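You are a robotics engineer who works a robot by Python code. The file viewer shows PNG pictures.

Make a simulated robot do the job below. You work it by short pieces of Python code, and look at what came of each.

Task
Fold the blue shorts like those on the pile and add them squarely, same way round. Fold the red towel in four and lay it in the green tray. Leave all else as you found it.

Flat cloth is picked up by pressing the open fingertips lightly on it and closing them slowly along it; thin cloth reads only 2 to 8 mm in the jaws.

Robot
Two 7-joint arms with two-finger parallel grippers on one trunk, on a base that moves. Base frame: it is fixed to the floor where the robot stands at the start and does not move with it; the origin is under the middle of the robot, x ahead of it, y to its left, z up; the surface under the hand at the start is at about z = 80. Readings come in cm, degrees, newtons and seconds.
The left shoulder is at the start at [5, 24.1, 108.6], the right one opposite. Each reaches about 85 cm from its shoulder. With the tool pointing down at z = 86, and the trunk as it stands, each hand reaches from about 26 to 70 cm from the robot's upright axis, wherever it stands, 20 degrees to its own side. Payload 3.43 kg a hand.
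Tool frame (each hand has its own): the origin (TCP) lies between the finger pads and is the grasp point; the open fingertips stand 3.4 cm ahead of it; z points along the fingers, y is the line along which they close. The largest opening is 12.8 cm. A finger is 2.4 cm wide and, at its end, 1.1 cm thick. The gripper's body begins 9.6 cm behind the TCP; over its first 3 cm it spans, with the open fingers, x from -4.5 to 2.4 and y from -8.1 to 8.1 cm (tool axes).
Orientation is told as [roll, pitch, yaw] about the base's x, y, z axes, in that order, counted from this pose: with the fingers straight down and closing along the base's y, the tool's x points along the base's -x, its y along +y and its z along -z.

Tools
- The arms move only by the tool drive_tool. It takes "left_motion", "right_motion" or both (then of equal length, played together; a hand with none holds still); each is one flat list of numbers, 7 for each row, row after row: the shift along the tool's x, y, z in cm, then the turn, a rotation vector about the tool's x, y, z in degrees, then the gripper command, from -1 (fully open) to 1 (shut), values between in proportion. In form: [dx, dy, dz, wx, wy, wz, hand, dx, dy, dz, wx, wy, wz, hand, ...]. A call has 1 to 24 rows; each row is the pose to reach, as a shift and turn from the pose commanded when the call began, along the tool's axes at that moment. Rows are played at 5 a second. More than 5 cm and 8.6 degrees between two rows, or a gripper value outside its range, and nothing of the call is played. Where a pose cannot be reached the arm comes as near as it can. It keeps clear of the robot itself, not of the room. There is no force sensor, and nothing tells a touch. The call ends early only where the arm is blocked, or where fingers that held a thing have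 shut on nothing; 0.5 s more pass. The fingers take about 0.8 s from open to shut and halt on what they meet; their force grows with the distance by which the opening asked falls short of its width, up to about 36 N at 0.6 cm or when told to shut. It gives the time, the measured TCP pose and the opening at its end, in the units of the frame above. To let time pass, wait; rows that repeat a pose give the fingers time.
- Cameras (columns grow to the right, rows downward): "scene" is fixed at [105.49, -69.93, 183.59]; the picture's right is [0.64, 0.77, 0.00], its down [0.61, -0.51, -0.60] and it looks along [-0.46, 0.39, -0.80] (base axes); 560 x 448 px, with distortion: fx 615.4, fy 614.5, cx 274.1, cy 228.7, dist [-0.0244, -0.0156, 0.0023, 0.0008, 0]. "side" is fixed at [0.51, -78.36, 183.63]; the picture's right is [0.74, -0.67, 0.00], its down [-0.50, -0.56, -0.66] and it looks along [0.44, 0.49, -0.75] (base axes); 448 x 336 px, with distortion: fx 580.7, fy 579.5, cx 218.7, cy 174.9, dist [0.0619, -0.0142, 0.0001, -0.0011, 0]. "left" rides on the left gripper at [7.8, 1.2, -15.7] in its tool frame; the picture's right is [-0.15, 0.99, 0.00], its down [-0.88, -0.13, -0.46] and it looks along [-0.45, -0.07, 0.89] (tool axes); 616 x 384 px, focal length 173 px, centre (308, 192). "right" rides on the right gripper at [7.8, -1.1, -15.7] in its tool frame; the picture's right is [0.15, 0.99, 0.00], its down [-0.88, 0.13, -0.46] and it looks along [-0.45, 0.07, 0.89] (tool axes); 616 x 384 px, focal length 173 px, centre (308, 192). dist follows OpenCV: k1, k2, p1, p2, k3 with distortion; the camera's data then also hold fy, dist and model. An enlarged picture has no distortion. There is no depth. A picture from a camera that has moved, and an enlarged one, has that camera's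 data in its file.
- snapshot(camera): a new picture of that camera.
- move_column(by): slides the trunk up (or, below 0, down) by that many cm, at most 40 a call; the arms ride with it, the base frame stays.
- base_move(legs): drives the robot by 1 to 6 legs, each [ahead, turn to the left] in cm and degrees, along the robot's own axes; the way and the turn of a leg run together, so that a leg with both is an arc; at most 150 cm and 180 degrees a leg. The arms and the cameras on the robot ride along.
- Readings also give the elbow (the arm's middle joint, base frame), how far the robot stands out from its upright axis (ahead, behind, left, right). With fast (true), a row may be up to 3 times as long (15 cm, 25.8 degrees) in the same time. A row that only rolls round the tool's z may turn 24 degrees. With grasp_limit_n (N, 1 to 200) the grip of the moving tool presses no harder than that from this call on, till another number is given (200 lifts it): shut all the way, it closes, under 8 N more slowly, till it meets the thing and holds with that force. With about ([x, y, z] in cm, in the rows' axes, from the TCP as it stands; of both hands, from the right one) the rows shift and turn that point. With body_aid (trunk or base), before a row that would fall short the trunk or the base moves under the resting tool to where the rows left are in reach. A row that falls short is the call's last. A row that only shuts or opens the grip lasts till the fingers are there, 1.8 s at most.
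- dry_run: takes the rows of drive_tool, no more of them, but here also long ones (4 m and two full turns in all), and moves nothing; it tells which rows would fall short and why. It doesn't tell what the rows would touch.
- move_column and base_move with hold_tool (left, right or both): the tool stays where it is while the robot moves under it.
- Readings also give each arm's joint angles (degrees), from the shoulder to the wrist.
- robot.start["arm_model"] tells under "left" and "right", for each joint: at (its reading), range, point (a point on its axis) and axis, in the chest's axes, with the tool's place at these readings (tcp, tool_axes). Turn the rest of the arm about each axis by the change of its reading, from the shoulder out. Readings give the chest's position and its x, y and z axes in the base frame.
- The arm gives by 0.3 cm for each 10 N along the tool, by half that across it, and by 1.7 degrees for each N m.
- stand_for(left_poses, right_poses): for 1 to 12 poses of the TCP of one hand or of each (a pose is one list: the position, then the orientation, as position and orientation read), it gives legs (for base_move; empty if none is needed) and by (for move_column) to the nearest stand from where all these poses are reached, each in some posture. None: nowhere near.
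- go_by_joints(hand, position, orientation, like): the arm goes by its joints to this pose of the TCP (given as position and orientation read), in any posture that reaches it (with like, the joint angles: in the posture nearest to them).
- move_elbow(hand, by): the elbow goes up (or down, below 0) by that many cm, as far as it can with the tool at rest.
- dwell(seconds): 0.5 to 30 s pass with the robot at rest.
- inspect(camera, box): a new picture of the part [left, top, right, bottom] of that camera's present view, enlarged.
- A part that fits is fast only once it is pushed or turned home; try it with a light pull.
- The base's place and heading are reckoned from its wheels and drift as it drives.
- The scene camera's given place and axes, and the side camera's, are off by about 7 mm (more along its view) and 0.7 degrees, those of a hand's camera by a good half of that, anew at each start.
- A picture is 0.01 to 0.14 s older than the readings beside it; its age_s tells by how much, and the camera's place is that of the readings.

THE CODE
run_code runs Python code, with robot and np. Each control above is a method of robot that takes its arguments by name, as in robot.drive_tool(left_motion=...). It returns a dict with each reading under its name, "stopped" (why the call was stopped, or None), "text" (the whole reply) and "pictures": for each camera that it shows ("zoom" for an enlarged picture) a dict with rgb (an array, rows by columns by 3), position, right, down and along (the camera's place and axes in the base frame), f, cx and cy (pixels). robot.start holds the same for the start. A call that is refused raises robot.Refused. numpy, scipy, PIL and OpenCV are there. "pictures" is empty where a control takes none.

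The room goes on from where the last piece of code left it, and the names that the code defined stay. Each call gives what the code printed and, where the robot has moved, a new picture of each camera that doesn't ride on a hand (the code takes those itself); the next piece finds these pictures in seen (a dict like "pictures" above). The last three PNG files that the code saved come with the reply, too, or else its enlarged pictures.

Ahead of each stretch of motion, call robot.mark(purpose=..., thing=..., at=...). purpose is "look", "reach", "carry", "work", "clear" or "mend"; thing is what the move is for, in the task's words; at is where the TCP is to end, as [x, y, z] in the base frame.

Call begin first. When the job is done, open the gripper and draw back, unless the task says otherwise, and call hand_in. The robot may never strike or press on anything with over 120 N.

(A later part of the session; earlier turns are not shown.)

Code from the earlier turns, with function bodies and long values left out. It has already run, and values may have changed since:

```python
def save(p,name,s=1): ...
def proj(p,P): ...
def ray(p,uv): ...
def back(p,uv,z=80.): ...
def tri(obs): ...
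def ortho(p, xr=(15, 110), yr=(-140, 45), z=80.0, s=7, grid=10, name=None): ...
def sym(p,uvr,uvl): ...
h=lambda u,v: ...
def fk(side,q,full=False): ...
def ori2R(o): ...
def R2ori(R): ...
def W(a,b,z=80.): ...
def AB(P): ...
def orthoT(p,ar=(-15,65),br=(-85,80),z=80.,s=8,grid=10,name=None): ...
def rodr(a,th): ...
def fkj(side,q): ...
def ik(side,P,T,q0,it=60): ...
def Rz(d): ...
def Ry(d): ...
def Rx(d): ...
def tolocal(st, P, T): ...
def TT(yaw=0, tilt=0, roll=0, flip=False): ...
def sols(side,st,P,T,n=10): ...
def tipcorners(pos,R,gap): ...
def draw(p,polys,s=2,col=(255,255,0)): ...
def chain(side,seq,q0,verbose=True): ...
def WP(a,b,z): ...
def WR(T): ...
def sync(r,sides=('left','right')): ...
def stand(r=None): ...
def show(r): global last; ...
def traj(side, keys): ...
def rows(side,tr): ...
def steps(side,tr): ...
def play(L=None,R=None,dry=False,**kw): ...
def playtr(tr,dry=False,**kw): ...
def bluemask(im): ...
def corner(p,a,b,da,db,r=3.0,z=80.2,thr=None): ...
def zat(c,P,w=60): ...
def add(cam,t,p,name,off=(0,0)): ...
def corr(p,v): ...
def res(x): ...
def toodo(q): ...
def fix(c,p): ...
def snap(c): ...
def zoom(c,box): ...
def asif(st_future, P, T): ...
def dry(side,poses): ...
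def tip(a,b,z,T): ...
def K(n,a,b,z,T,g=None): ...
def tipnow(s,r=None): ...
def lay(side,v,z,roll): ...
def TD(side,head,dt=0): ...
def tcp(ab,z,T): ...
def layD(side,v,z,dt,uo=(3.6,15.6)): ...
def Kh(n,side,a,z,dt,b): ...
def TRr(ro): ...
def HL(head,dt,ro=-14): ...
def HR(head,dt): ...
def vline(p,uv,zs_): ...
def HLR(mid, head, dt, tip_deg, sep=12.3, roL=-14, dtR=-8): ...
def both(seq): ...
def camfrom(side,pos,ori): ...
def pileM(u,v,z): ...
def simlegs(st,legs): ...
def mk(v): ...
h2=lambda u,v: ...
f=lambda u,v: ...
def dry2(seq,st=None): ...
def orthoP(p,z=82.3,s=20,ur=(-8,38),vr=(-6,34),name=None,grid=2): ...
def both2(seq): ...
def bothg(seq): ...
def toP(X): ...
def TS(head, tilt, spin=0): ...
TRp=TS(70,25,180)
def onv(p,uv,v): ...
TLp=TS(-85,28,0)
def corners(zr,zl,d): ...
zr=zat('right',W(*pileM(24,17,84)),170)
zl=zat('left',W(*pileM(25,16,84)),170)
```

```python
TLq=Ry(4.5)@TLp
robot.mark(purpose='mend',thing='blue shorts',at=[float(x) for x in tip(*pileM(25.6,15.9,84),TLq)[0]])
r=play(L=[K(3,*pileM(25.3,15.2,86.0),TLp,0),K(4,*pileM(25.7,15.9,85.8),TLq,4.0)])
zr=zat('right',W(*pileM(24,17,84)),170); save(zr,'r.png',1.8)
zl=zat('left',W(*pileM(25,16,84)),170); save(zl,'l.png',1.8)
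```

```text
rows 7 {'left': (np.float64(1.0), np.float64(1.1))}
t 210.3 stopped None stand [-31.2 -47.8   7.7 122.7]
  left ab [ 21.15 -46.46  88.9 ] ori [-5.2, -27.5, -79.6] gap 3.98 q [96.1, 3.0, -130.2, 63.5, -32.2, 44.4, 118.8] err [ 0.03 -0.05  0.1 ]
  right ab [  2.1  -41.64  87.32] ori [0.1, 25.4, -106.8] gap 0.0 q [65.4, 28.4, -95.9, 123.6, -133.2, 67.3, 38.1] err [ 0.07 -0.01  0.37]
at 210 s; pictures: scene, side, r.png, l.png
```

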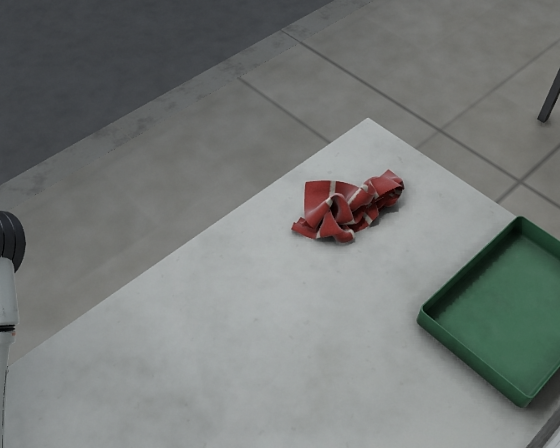

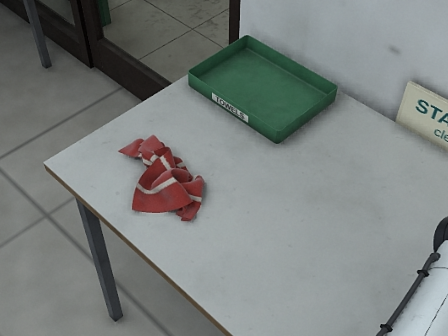

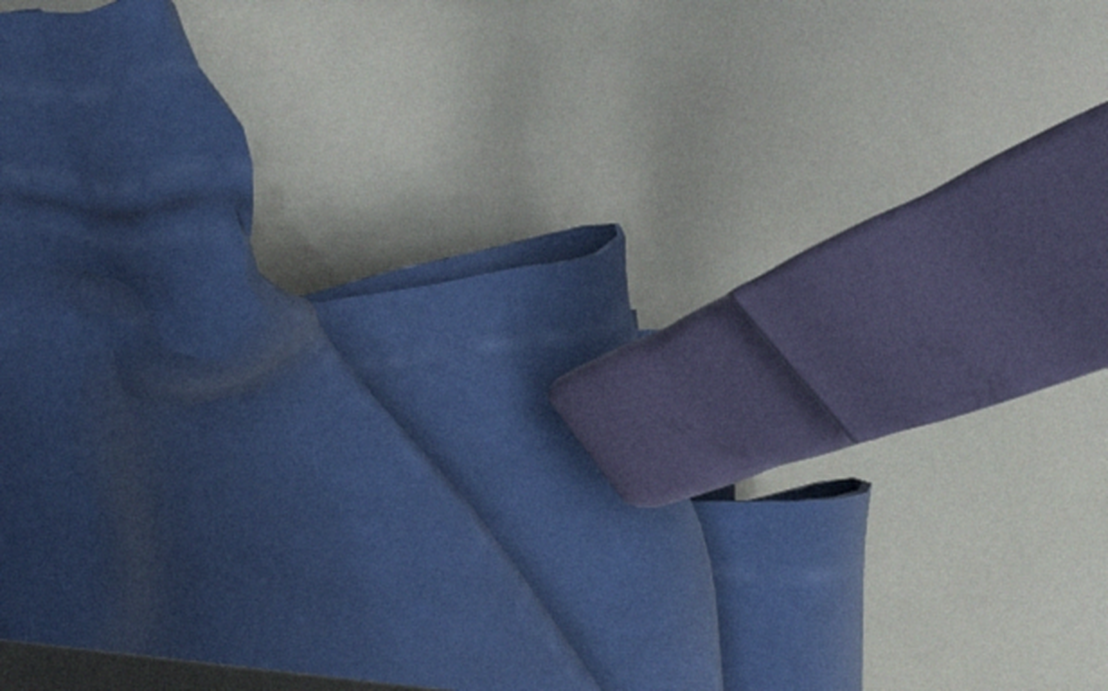

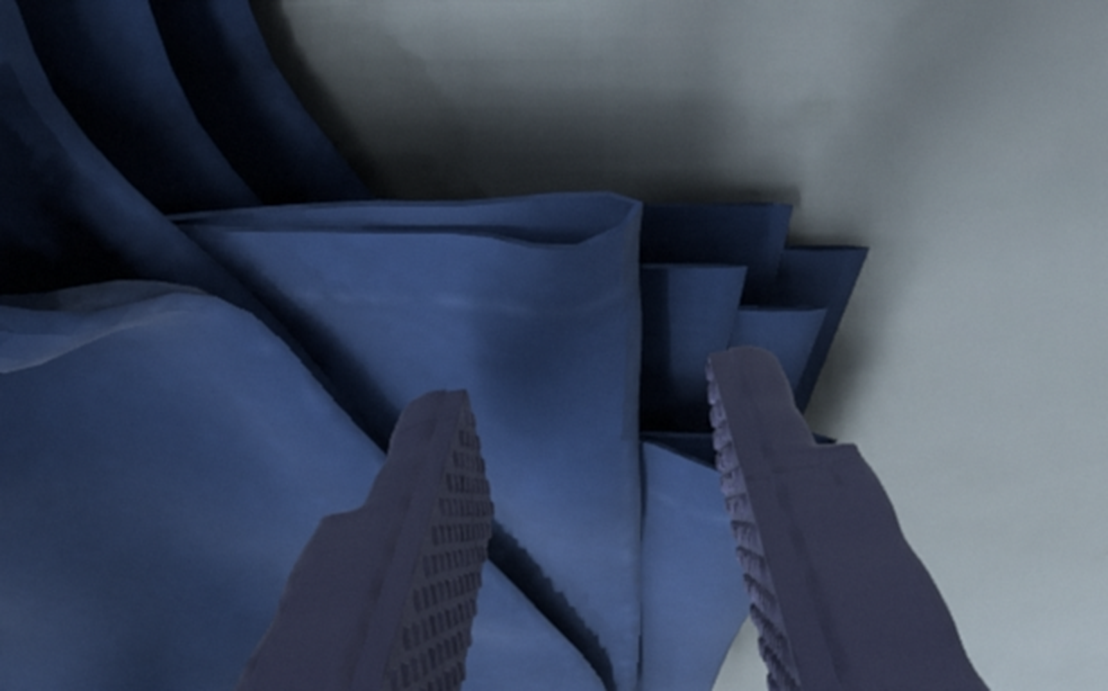

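```python
r=play(L=[K(4,*pileM(25.4,15.6,83.5),TLq,4.0)])
zr=zat('right',W(*pileM(24,17,84)),170); save(zr,'r.png',1.8)
zl=zat('left',W(*pileM(25,16,84)),170); save(zl,'l.png',1.8); print(tipnow('left'))
```

```text
rows 4 {'left': (np.float64(0.6), np.float64(0.0))}
t 211.5 stopped None stand [-31.2 -47.8   7.7 122.8]
  left ab [ 20.9  -46.69  86.81] ori [-5.1, -27.6, -79.6] gap 3.98 q [92.1, 3.2, -127.9, 62.0, -36.8, 43.8, 120.0] err [0.05 0.05 0.31]
  right ab [  2.07 -41.64  87.27] ori [0.2, 25.4, -106.8] gap 0.0 q [65.3, 28.3, -96.1, 123.5, -133.4, 67.1, 38.1] err [ 0.04 -0.01  0.32]
[ 20.8  -48.28  83.81]
at 212 s; pictures: scene, side, r.png, l.png
```

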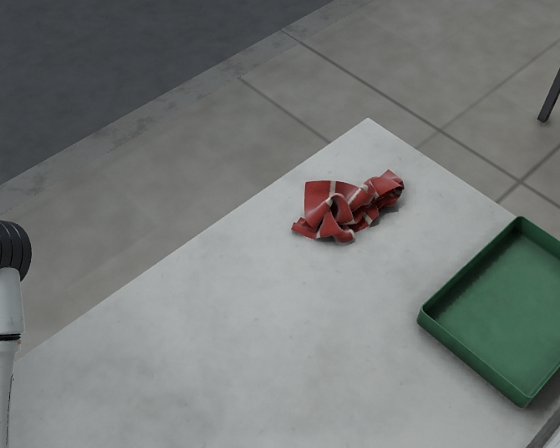

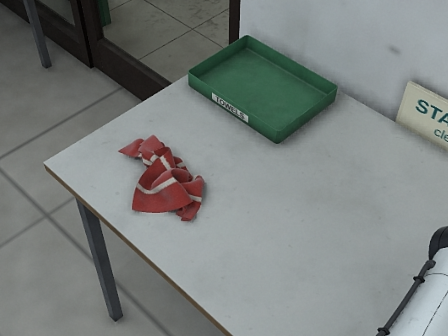

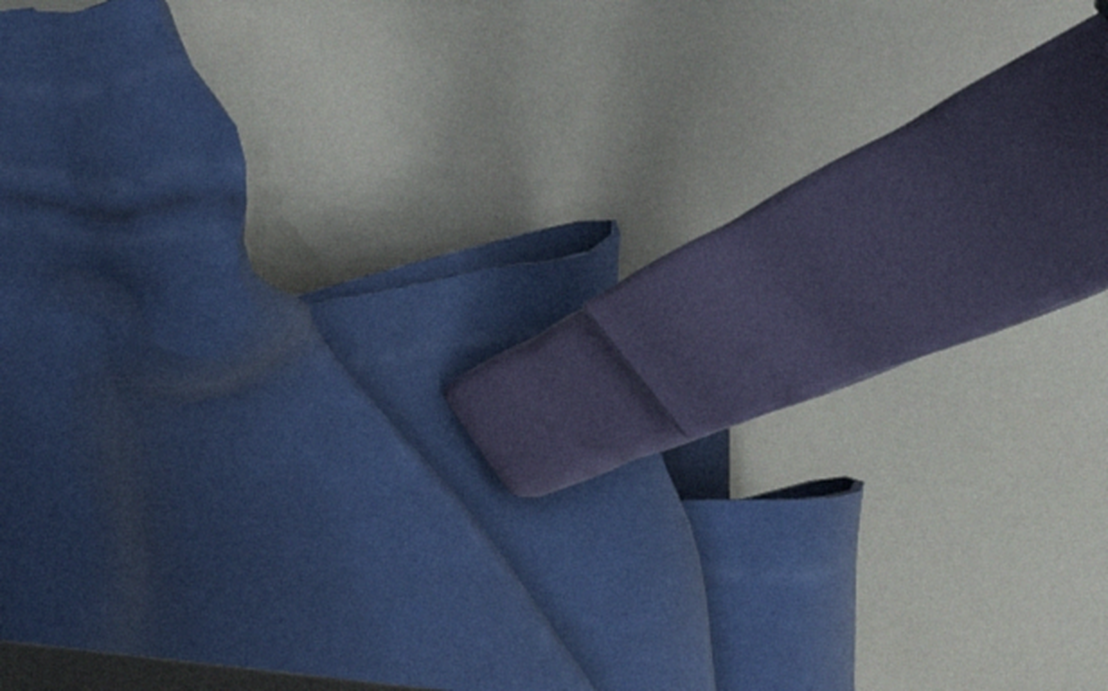

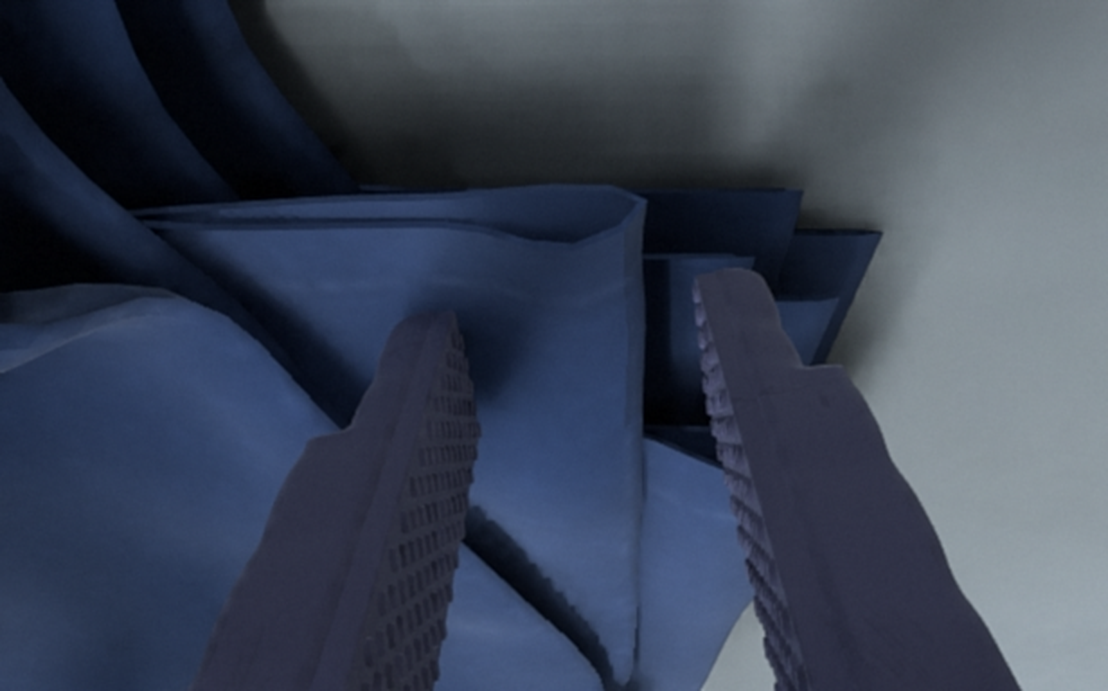

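```python
r=play(L=[K(5,*pileM(24.15,15.55,83.62),TLq,1.3),K(2,*pileM(23.8,15.55,83.7),TLq,0),K(2,*pileM(23.8,15.55,83.8),TLq,0)])
zr=zat('right',W(*pileM(24,17,84)),170); save(zr,'r.png',1.8)
zl=zat('left',W(*pileM(25,16,84)),170); save(zl,'l.png',1.8); print(tipnow('left'))
```

```text
rows 9 {'left': (np.float64(0.3), np.float64(0.0))}
t 213.4 stopped None stand [-31.2 -47.8   7.7 122.8]
  left ab [ 19.43 -46.97  86.97] ori [-4.8, -27.5, -79.5] gap 0.53 q [94.2, 4.2, -129.3, 67.9, -37.6, 40.2, 123.0] err [ 0.17 -0.03  0.17]
  right ab [  2.07 -41.64  87.32] ori [0.1, 25.4, -106.8] gap 0.0 q [65.3, 28.3, -96.0, 123.5, -133.3, 67.2, 38.1] err [ 0.04 -0.01  0.37]
[ 19.35 -48.56  83.96]
at 213 s; pictures: scene, side, r.png, l.png
```

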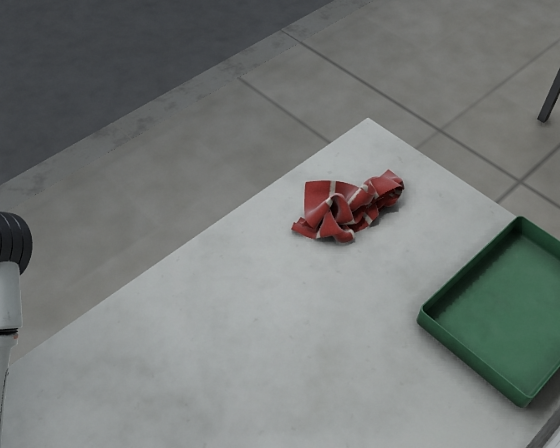

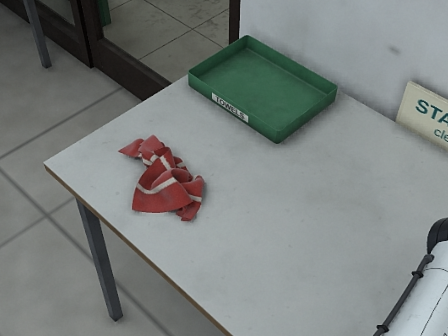

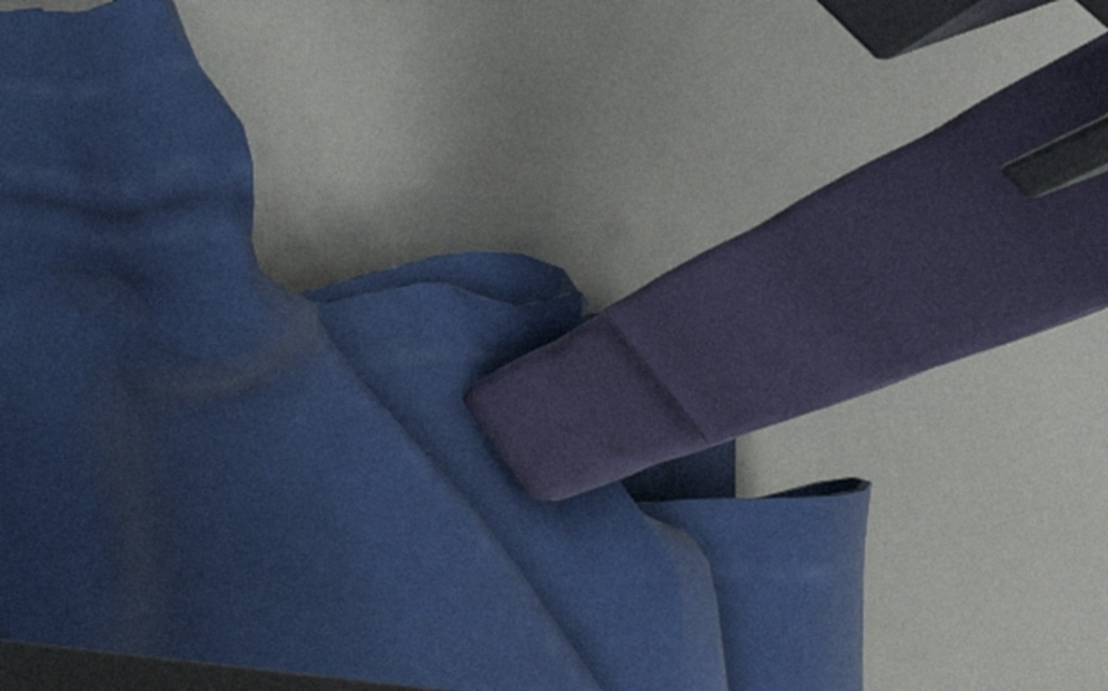

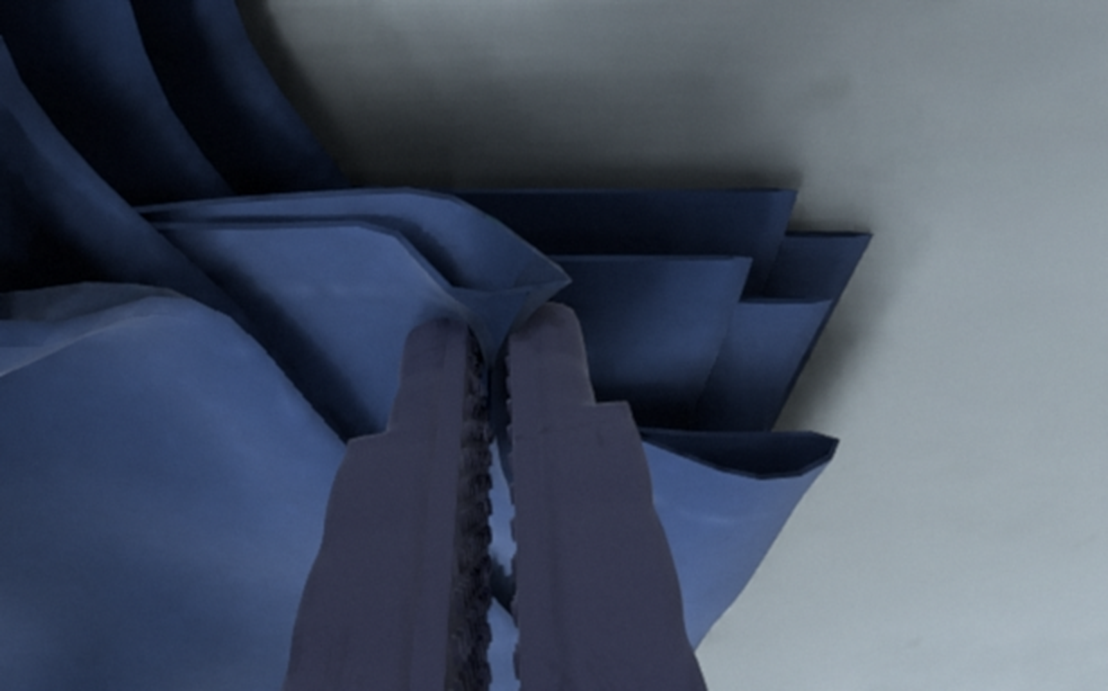

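```python
TLr=Rz(-6)@TS(-85,30,0)
robot.mark(purpose='work',thing='blue shorts',at=[float(x) for x in tip(*pileM(27,12.6,85.6),TLr)[0]])
r=play(L=[K(3,*pileM(24.8,15.1,85.6),TLp,0),K(6,*pileM(27.2,12.8,86.0),TLr,0)])
pr=snap('right'); pl=snap('left')
save(pr,'r.png',2); zl=zat('left',W(*pileM(22,12,84)),260); save(zl,'l.png',1.8); print(tipnow('left'))
orthoP(pr,84,name='o.png')
```

```text
rows 9 {'left': (np.float64(0.8), np.float64(1.5))}
t 215.8 stopped None stand [-31.2 -47.8   7.7 122.8]
  left ab [ 22.76 -49.28  88.96] ori [-0.1, -30.1, -87.8] gap 0.3 q [91.3, 0.5, -124.0, 56.6, -37.3, 46.4, 113.2] err [-0.07 -0.04  0.02]
  right ab [  2.08 -41.64  87.32] ori [0.1, 25.4, -106.8] gap 0.0 q [65.3, 28.3, -96.0, 123.5, -133.3, 67.2, 38.1] err [ 0.05 -0.01  0.37]
[ 22.73 -50.98  86.02]
at 216 s; pictures: scene, side, r.png, l.png, o.png
```

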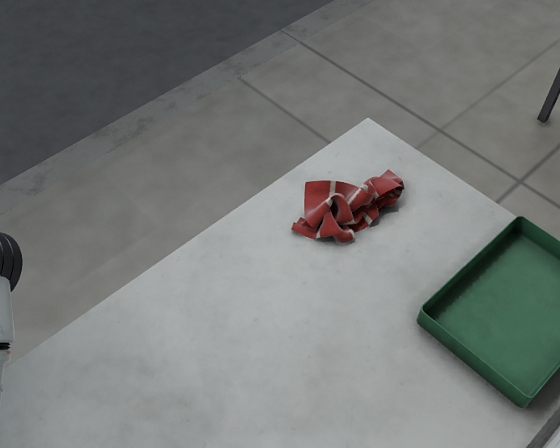

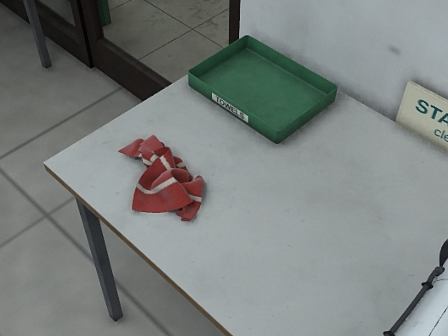

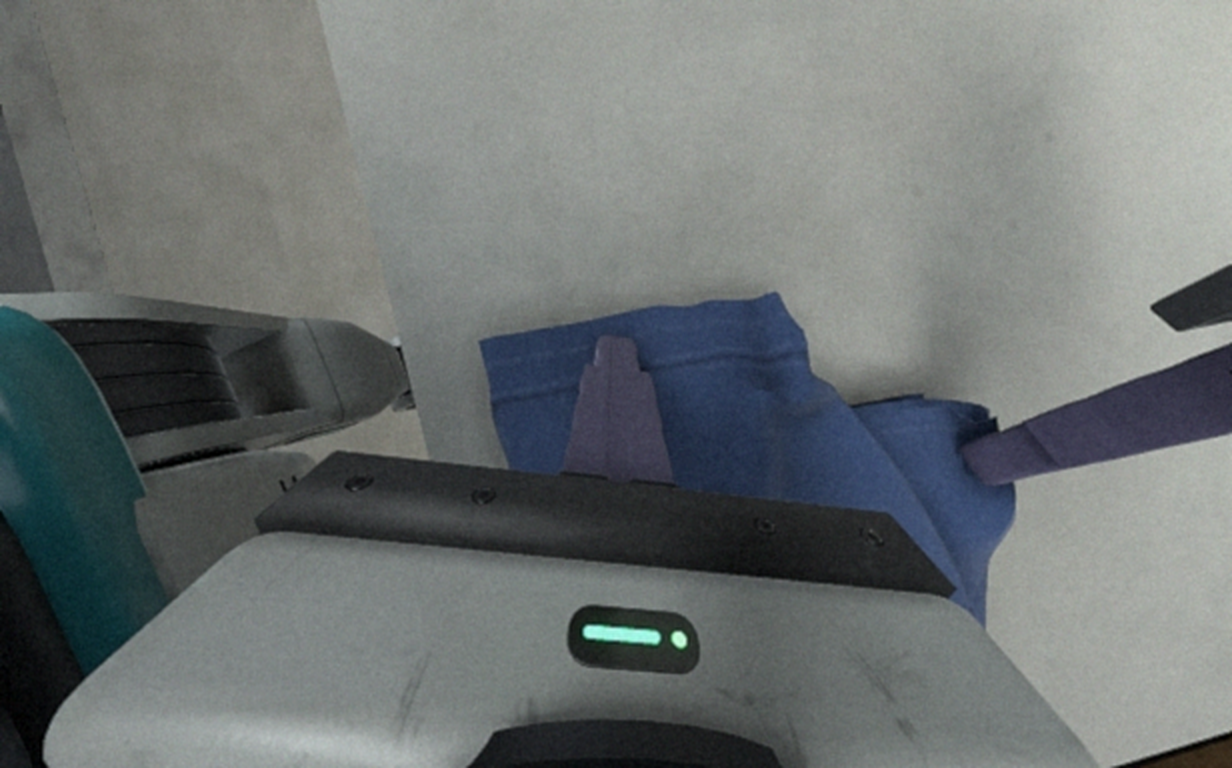

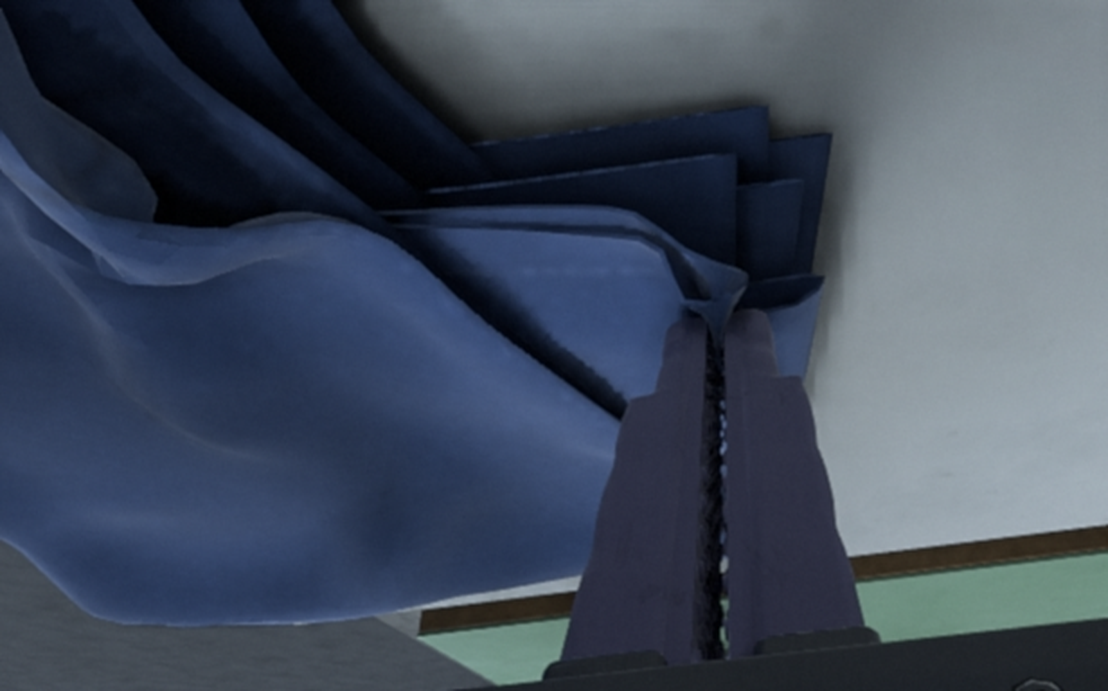

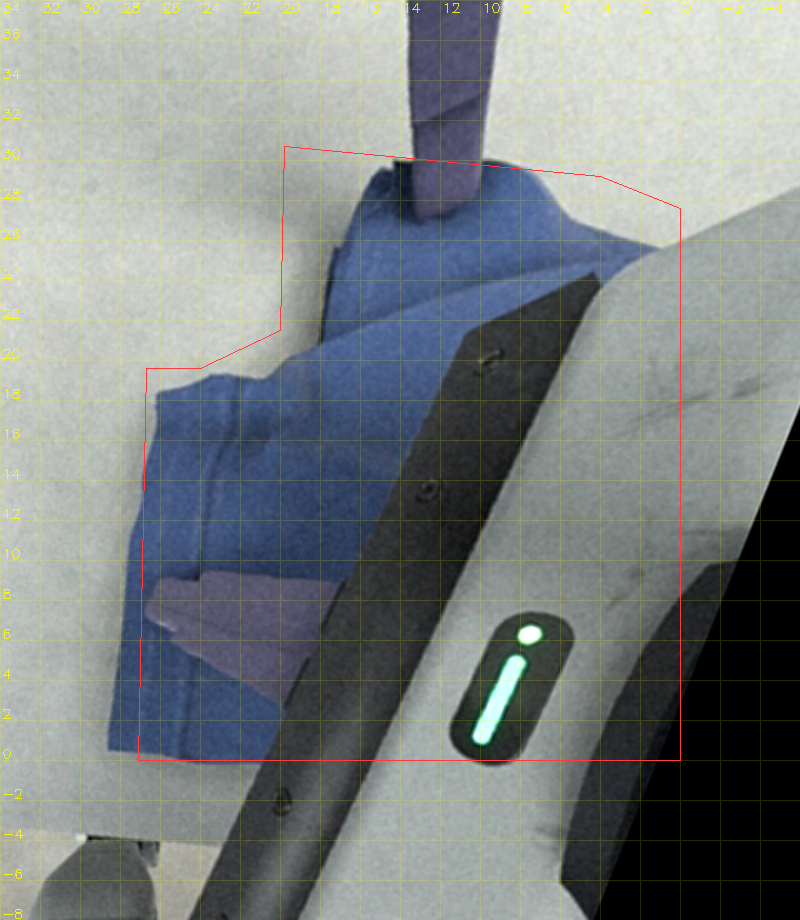

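```python
robot.mark(purpose='mend',thing='pile of shorts',at=[float(x) for x in tip(*pileM(28.2,16.8,84),TLr)[0]])
r=play(L=[K(4,*pileM(27.2,12.9,83.75),TLr,0),K(3,*pileM(27.6,14.3,83.75),Rz(3)@TLr,0)],R=[K(4,*pileM(8,25.3,84.2),TRp,0)])
pr=snap('right'); pl=snap('left')
zr=zat('right',W(*pileM(24,17,84)),170); save(zr,'r.png',1.8)
zl=zat('left',W(*pileM(25,16,84)),170); save(zl,'l.png',1.8); print(tipnow('left'))
orthoP(pl,82,name='o.png')
```

```text
rows 7 {'left': (np.float64(0.8), np.float64(1.0)), 'right': (np.float64(0.1), np.float64(0.0))}
t 217.6 stopped None stand [-31.2 -47.8   7.7 122.8]
  left ab [ 22.96 -47.98  86.98] ori [0.1, -30.5, -85.5] gap 0.3 q [89.4, 2.2, -124.8, 57.2, -37.7, 43.5, 113.3] err [-0.03 -0.27  0.29]
  right ab [  2.07 -41.64  87.41] ori [0.0, 25.2, -106.9] gap 0.0 q [65.5, 28.2, -95.9, 123.5, -132.9, 67.4, 38.1] err [ 0.04 -0.01  0.13]
[ 23.01 -49.7   84.05]
at 218 s; pictures: scene, side, r.png, l.png, o.png
```

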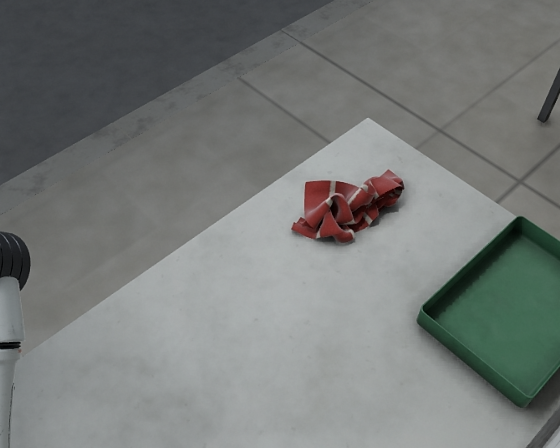

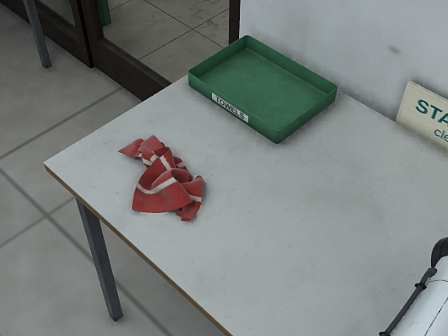

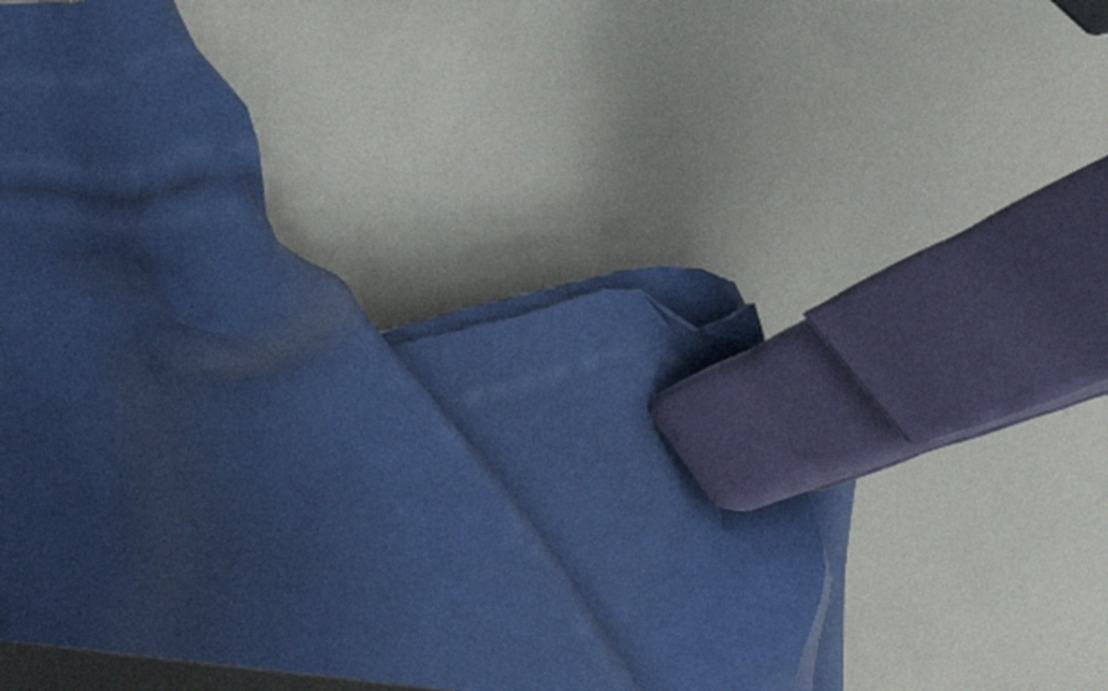

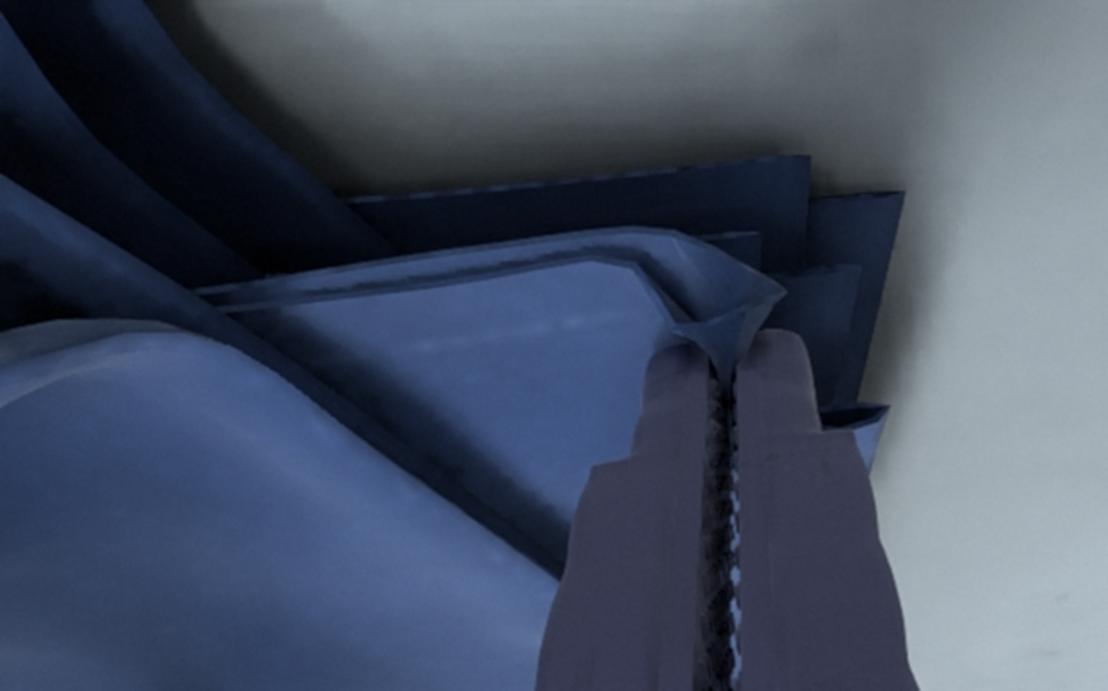

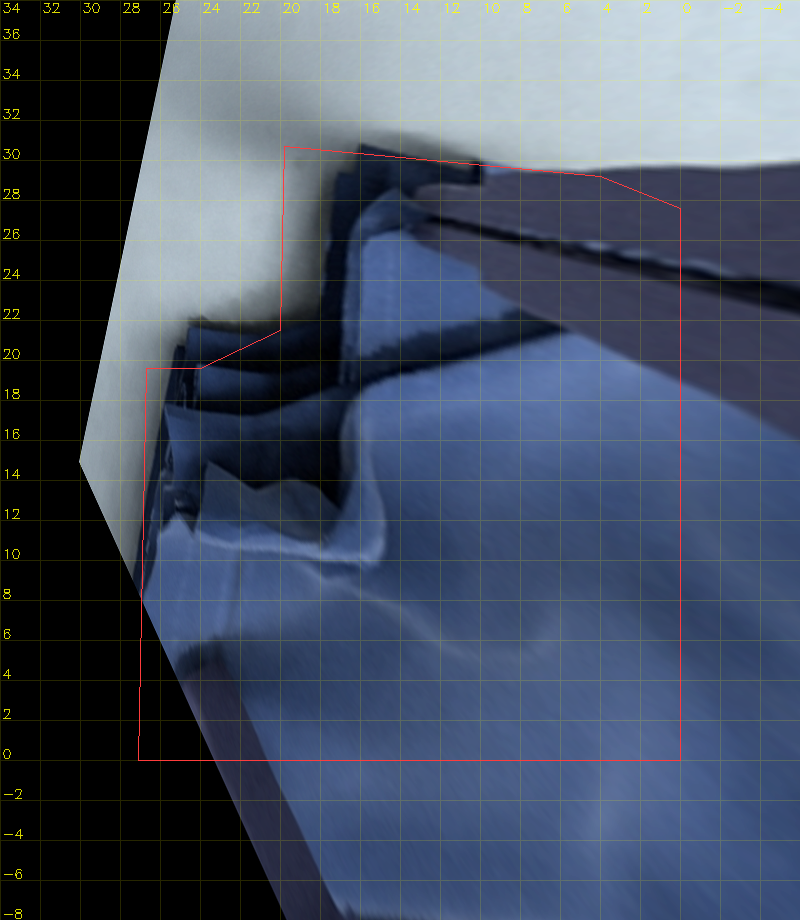

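```python
def bp(p,uv,z,s=1.8): return toP(back(p,np.array(uv)/s,z))
print('hem1',bp(zl,(760,232),81.92),'was 28.32 15.75')
print('hem2',bp(zl,(860,266),81.7),'was 29.94 14.13')
print('hem3',bp(zl,(809,155),80.26),'was 29.41 15.75')
print('hem4',bp(zl,(904,192),80.1))
print('low',bp(zl,(888,406),83.5),'was 30.1 12.0')
```

```text
hem1 [28.41 15.59 81.92] was 28.32 15.75
hem2 [30.   14.08 81.7 ] was 29.94 14.13
hem3 [29.43 15.55 80.26] was 29.41 15.75
hem4 [31.04 14.1  80.1 ]
low [30.09 12.2  83.5 ] was 30.1 12.0
at 218 s; pictures: none, as the robot has not moved
```

```python
robot.mark(purpose='work',thing='blue shorts',at=[float(x) for x in tip(*pileM(27.4,12.2,84.4),TLr)[0]])
TLs=Rz(-3)@TS(-85,31,0)
Lk=[K(2,*pileM(27.6,14.0,85.0),Rz(3)@TLr,0),K(4,*pileM(27.5,12.1,84.55),TLs,0),K(3,*pileM(28.3,12.1,84.5),TLs,2.0),K(4,*pileM(30.8,12.1,84.6),TLs,2.0),K(5,*pileM(29,17,90),TLs,0)]
play(L=Lk,R=[K(2,*pileM(8,25.3,84.0),TRp,0)],dry=True)
```

```text
rows 18 {'left': (np.float64(2.3), np.float64(0.3)), 'right': (np.float64(0.1), np.float64(0.0))}
every row is in reach
at 218 s; pictures: scene, side
```

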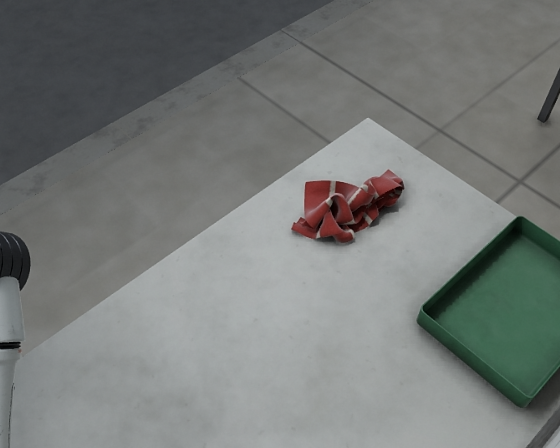

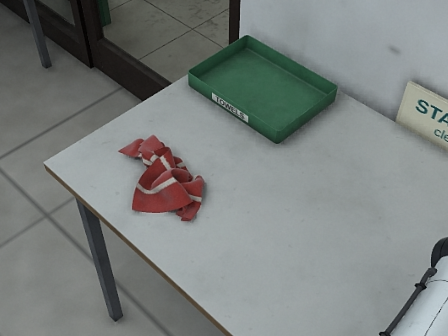

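```python
Lk=[K(2,*pileM(27.6,14.0,85.0),Rz(3)@TLr,0),K(4,*pileM(27.5,12.1,84.55),TLs,0),K(3,*pileM(28.3,12.1,84.5),TLs,2.0),K(4,*pileM(30.8,12.1,84.6),TLs,2.0),K(2,*pileM(30.8,13,87.5),TLs,2.0),K(6,*pileM(23,23,91.5),TS(-88,35,0),0)]
r=play(L=Lk,R=[K(2,*pileM(8,25.3,84.0),TRp,0)])
pr=snap('right'); pl=snap('left')
save(pr,'r.png',2); zl=zat('left',W(*pileM(20,18,84)),260); save(zl,'l.png',1.8)
orthoP(pr,84,name='o.png')
```

```text
rows 21 {'left': (np.float64(3.3), np.float64(0.7)), 'right': (np.float64(0.1), np.float64(0.0))}
t 222.2 stopped None stand [-31.2 -47.8   7.7 122.8]
  left ab [ 17.61 -39.24  94.35] ori [0.2, -34.9, -84.8] gap 0.0 q [102.1, 25.4, -125.3, 86.8, -39.4, 39.4, 114.6] err [ 0.   -0.01  0.06]
  right ab [  2.09 -41.63  87.33] ori [0.0, 25.2, -106.8] gap 0.0 q [65.3, 28.2, -95.9, 123.4, -133.0, 67.3, 38.0] err [ 0.06 -0.    0.25]
at 222 s; pictures: scene, side, r.png, l.png, o.png
```

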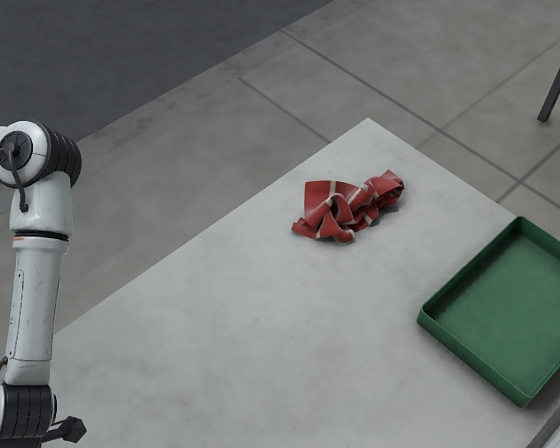

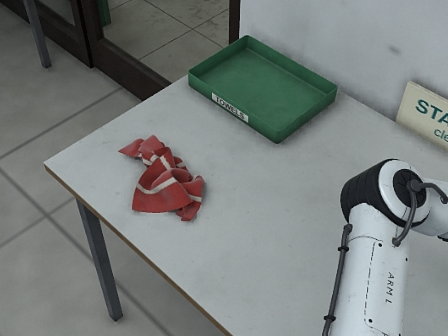

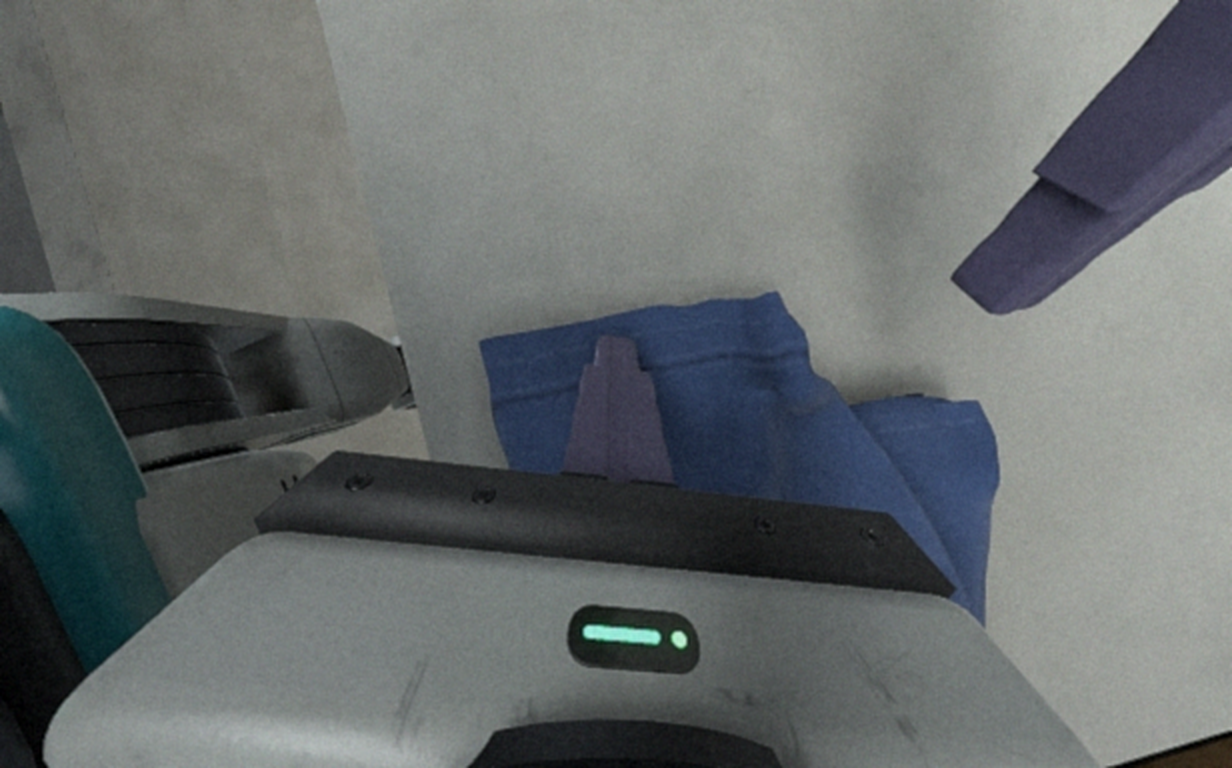

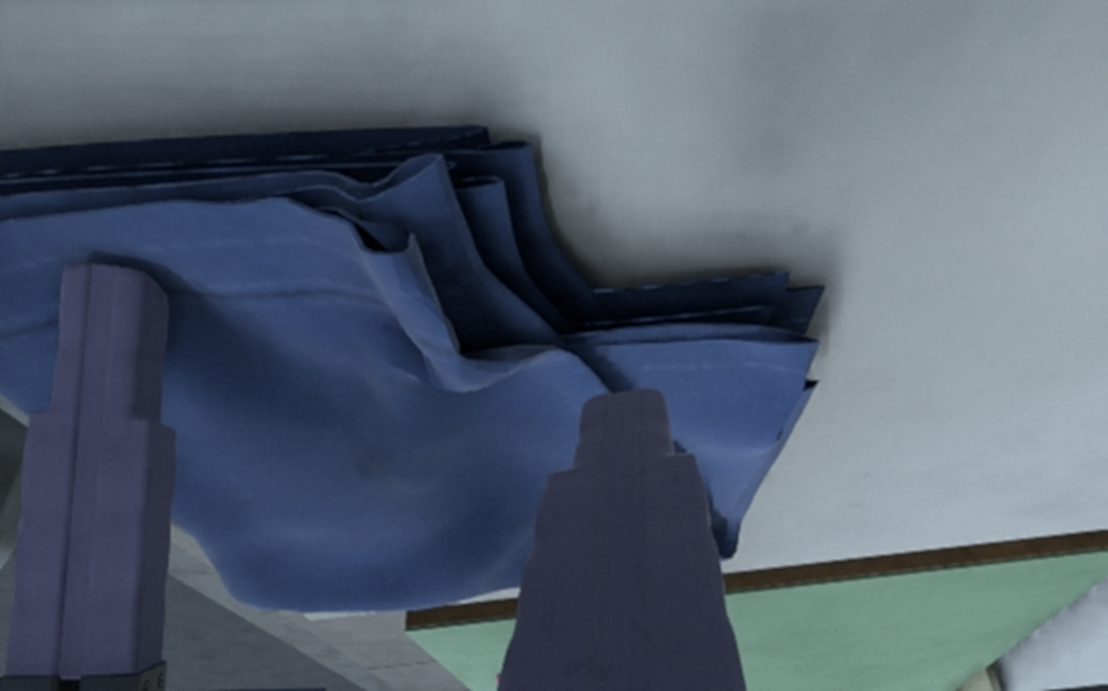

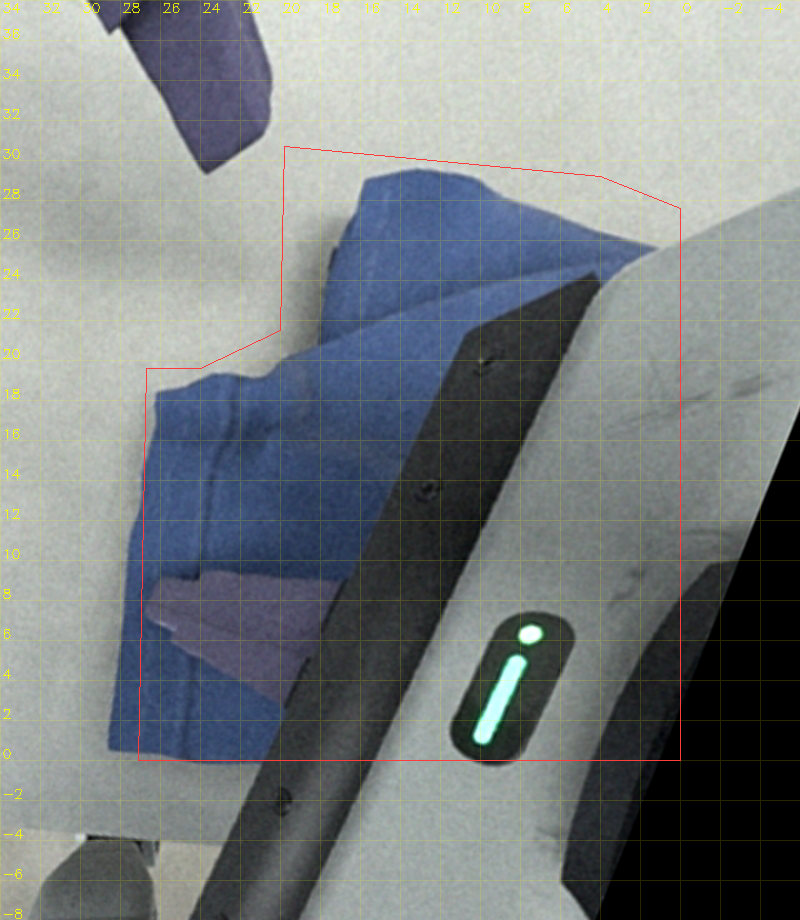

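```python
for k,(a,b) in {'flap corner':((778,293),(412,234)),'flap end':((810,375),(460,352)),'leg':((978,402),(818,341))}.items():
    X,e=tri([(pr,np.array(a)/2),(zl,np.array(b)/1.8)]); print(k,toP(X),e)
TLb=TS(-95,48,0)
Lk=[K(6,*pileM(14.3,22.3,88.6),TLb,0),K(3,*pileM(13.6,21.6,85.6),TLb,0),K(4,*pileM(17,21.3,85.3),TLb,0),K(4,*pileM(20.6,21,85.0),TLb,0),K(5,*pileM(22,24,91),TLb,0)]
play(L=Lk,dry=True)
```

```text
flap corner [17.69 25.74 85.57] [array([2. , 0.9]), array([-4.1, -3.1])]
flap end [17.54 21.1  86.24] [array([-0.4, -0.2]), array([0.7, 0.5])]
leg [29.82 15.2  83.56] [array([2.2, 0.6]), array([-1.8, -2.4])]
rows 22 {'left': (np.float64(2.1), np.float64(2.5))}
every row is in reach
at 222 s; pictures: scene, side
```

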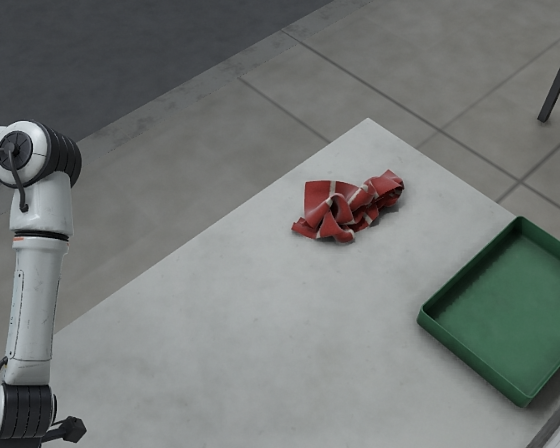

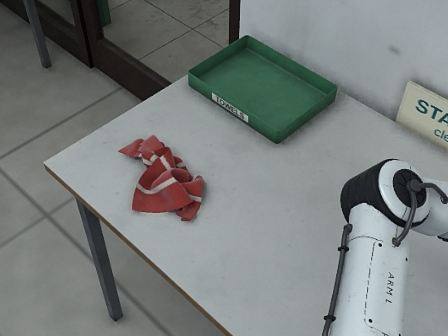

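```python
Lk=[K(6,*pileM(14.3,22.3,88.6),TLb,0),K(3,*pileM(13.6,21.6,85.25),TLb,0),K(4,*pileM(17,21.4,85.05),TLb,0),K(4,*pileM(20.8,21.0,84.95),TLb,0),K(5,*pileM(22,24,91),TLb,0)]
robot.mark(purpose='work',thing='blue shorts',at=[float(x) for x in Lk[3][1]])
r=play(L=Lk)
pr=snap('right'); pl=snap('left')
save(pr,'r.png',2); zl=zat('left',W(*pileM(18,20,84)),260); save(zl,'l.png',1.8)
orthoP(pr,84,name='o.png')
```

```text
rows 22 {'left': (np.float64(2.1), np.float64(2.5))}
t 227.1 stopped None stand [-31.2 -47.8   7.7 122.8]
  left ab [ 16.75 -37.77  93.36] ori [0.3, -47.7, -92.2] gap 0.0 q [88.2, 32.8, -112.7, 79.8, -33.5, 49.6, 93.5] err [-0.06 -0.02  0.08]
  right ab [  2.08 -41.62  87.34] ori [0.0, 25.2, -106.8] gap 0.0 q [65.4, 28.2, -95.9, 123.4, -133.0, 67.4, 38.0] err [0.05 0.01 0.26]
at 227 s; pictures: scene, side, r.png, l.png, o.png
```

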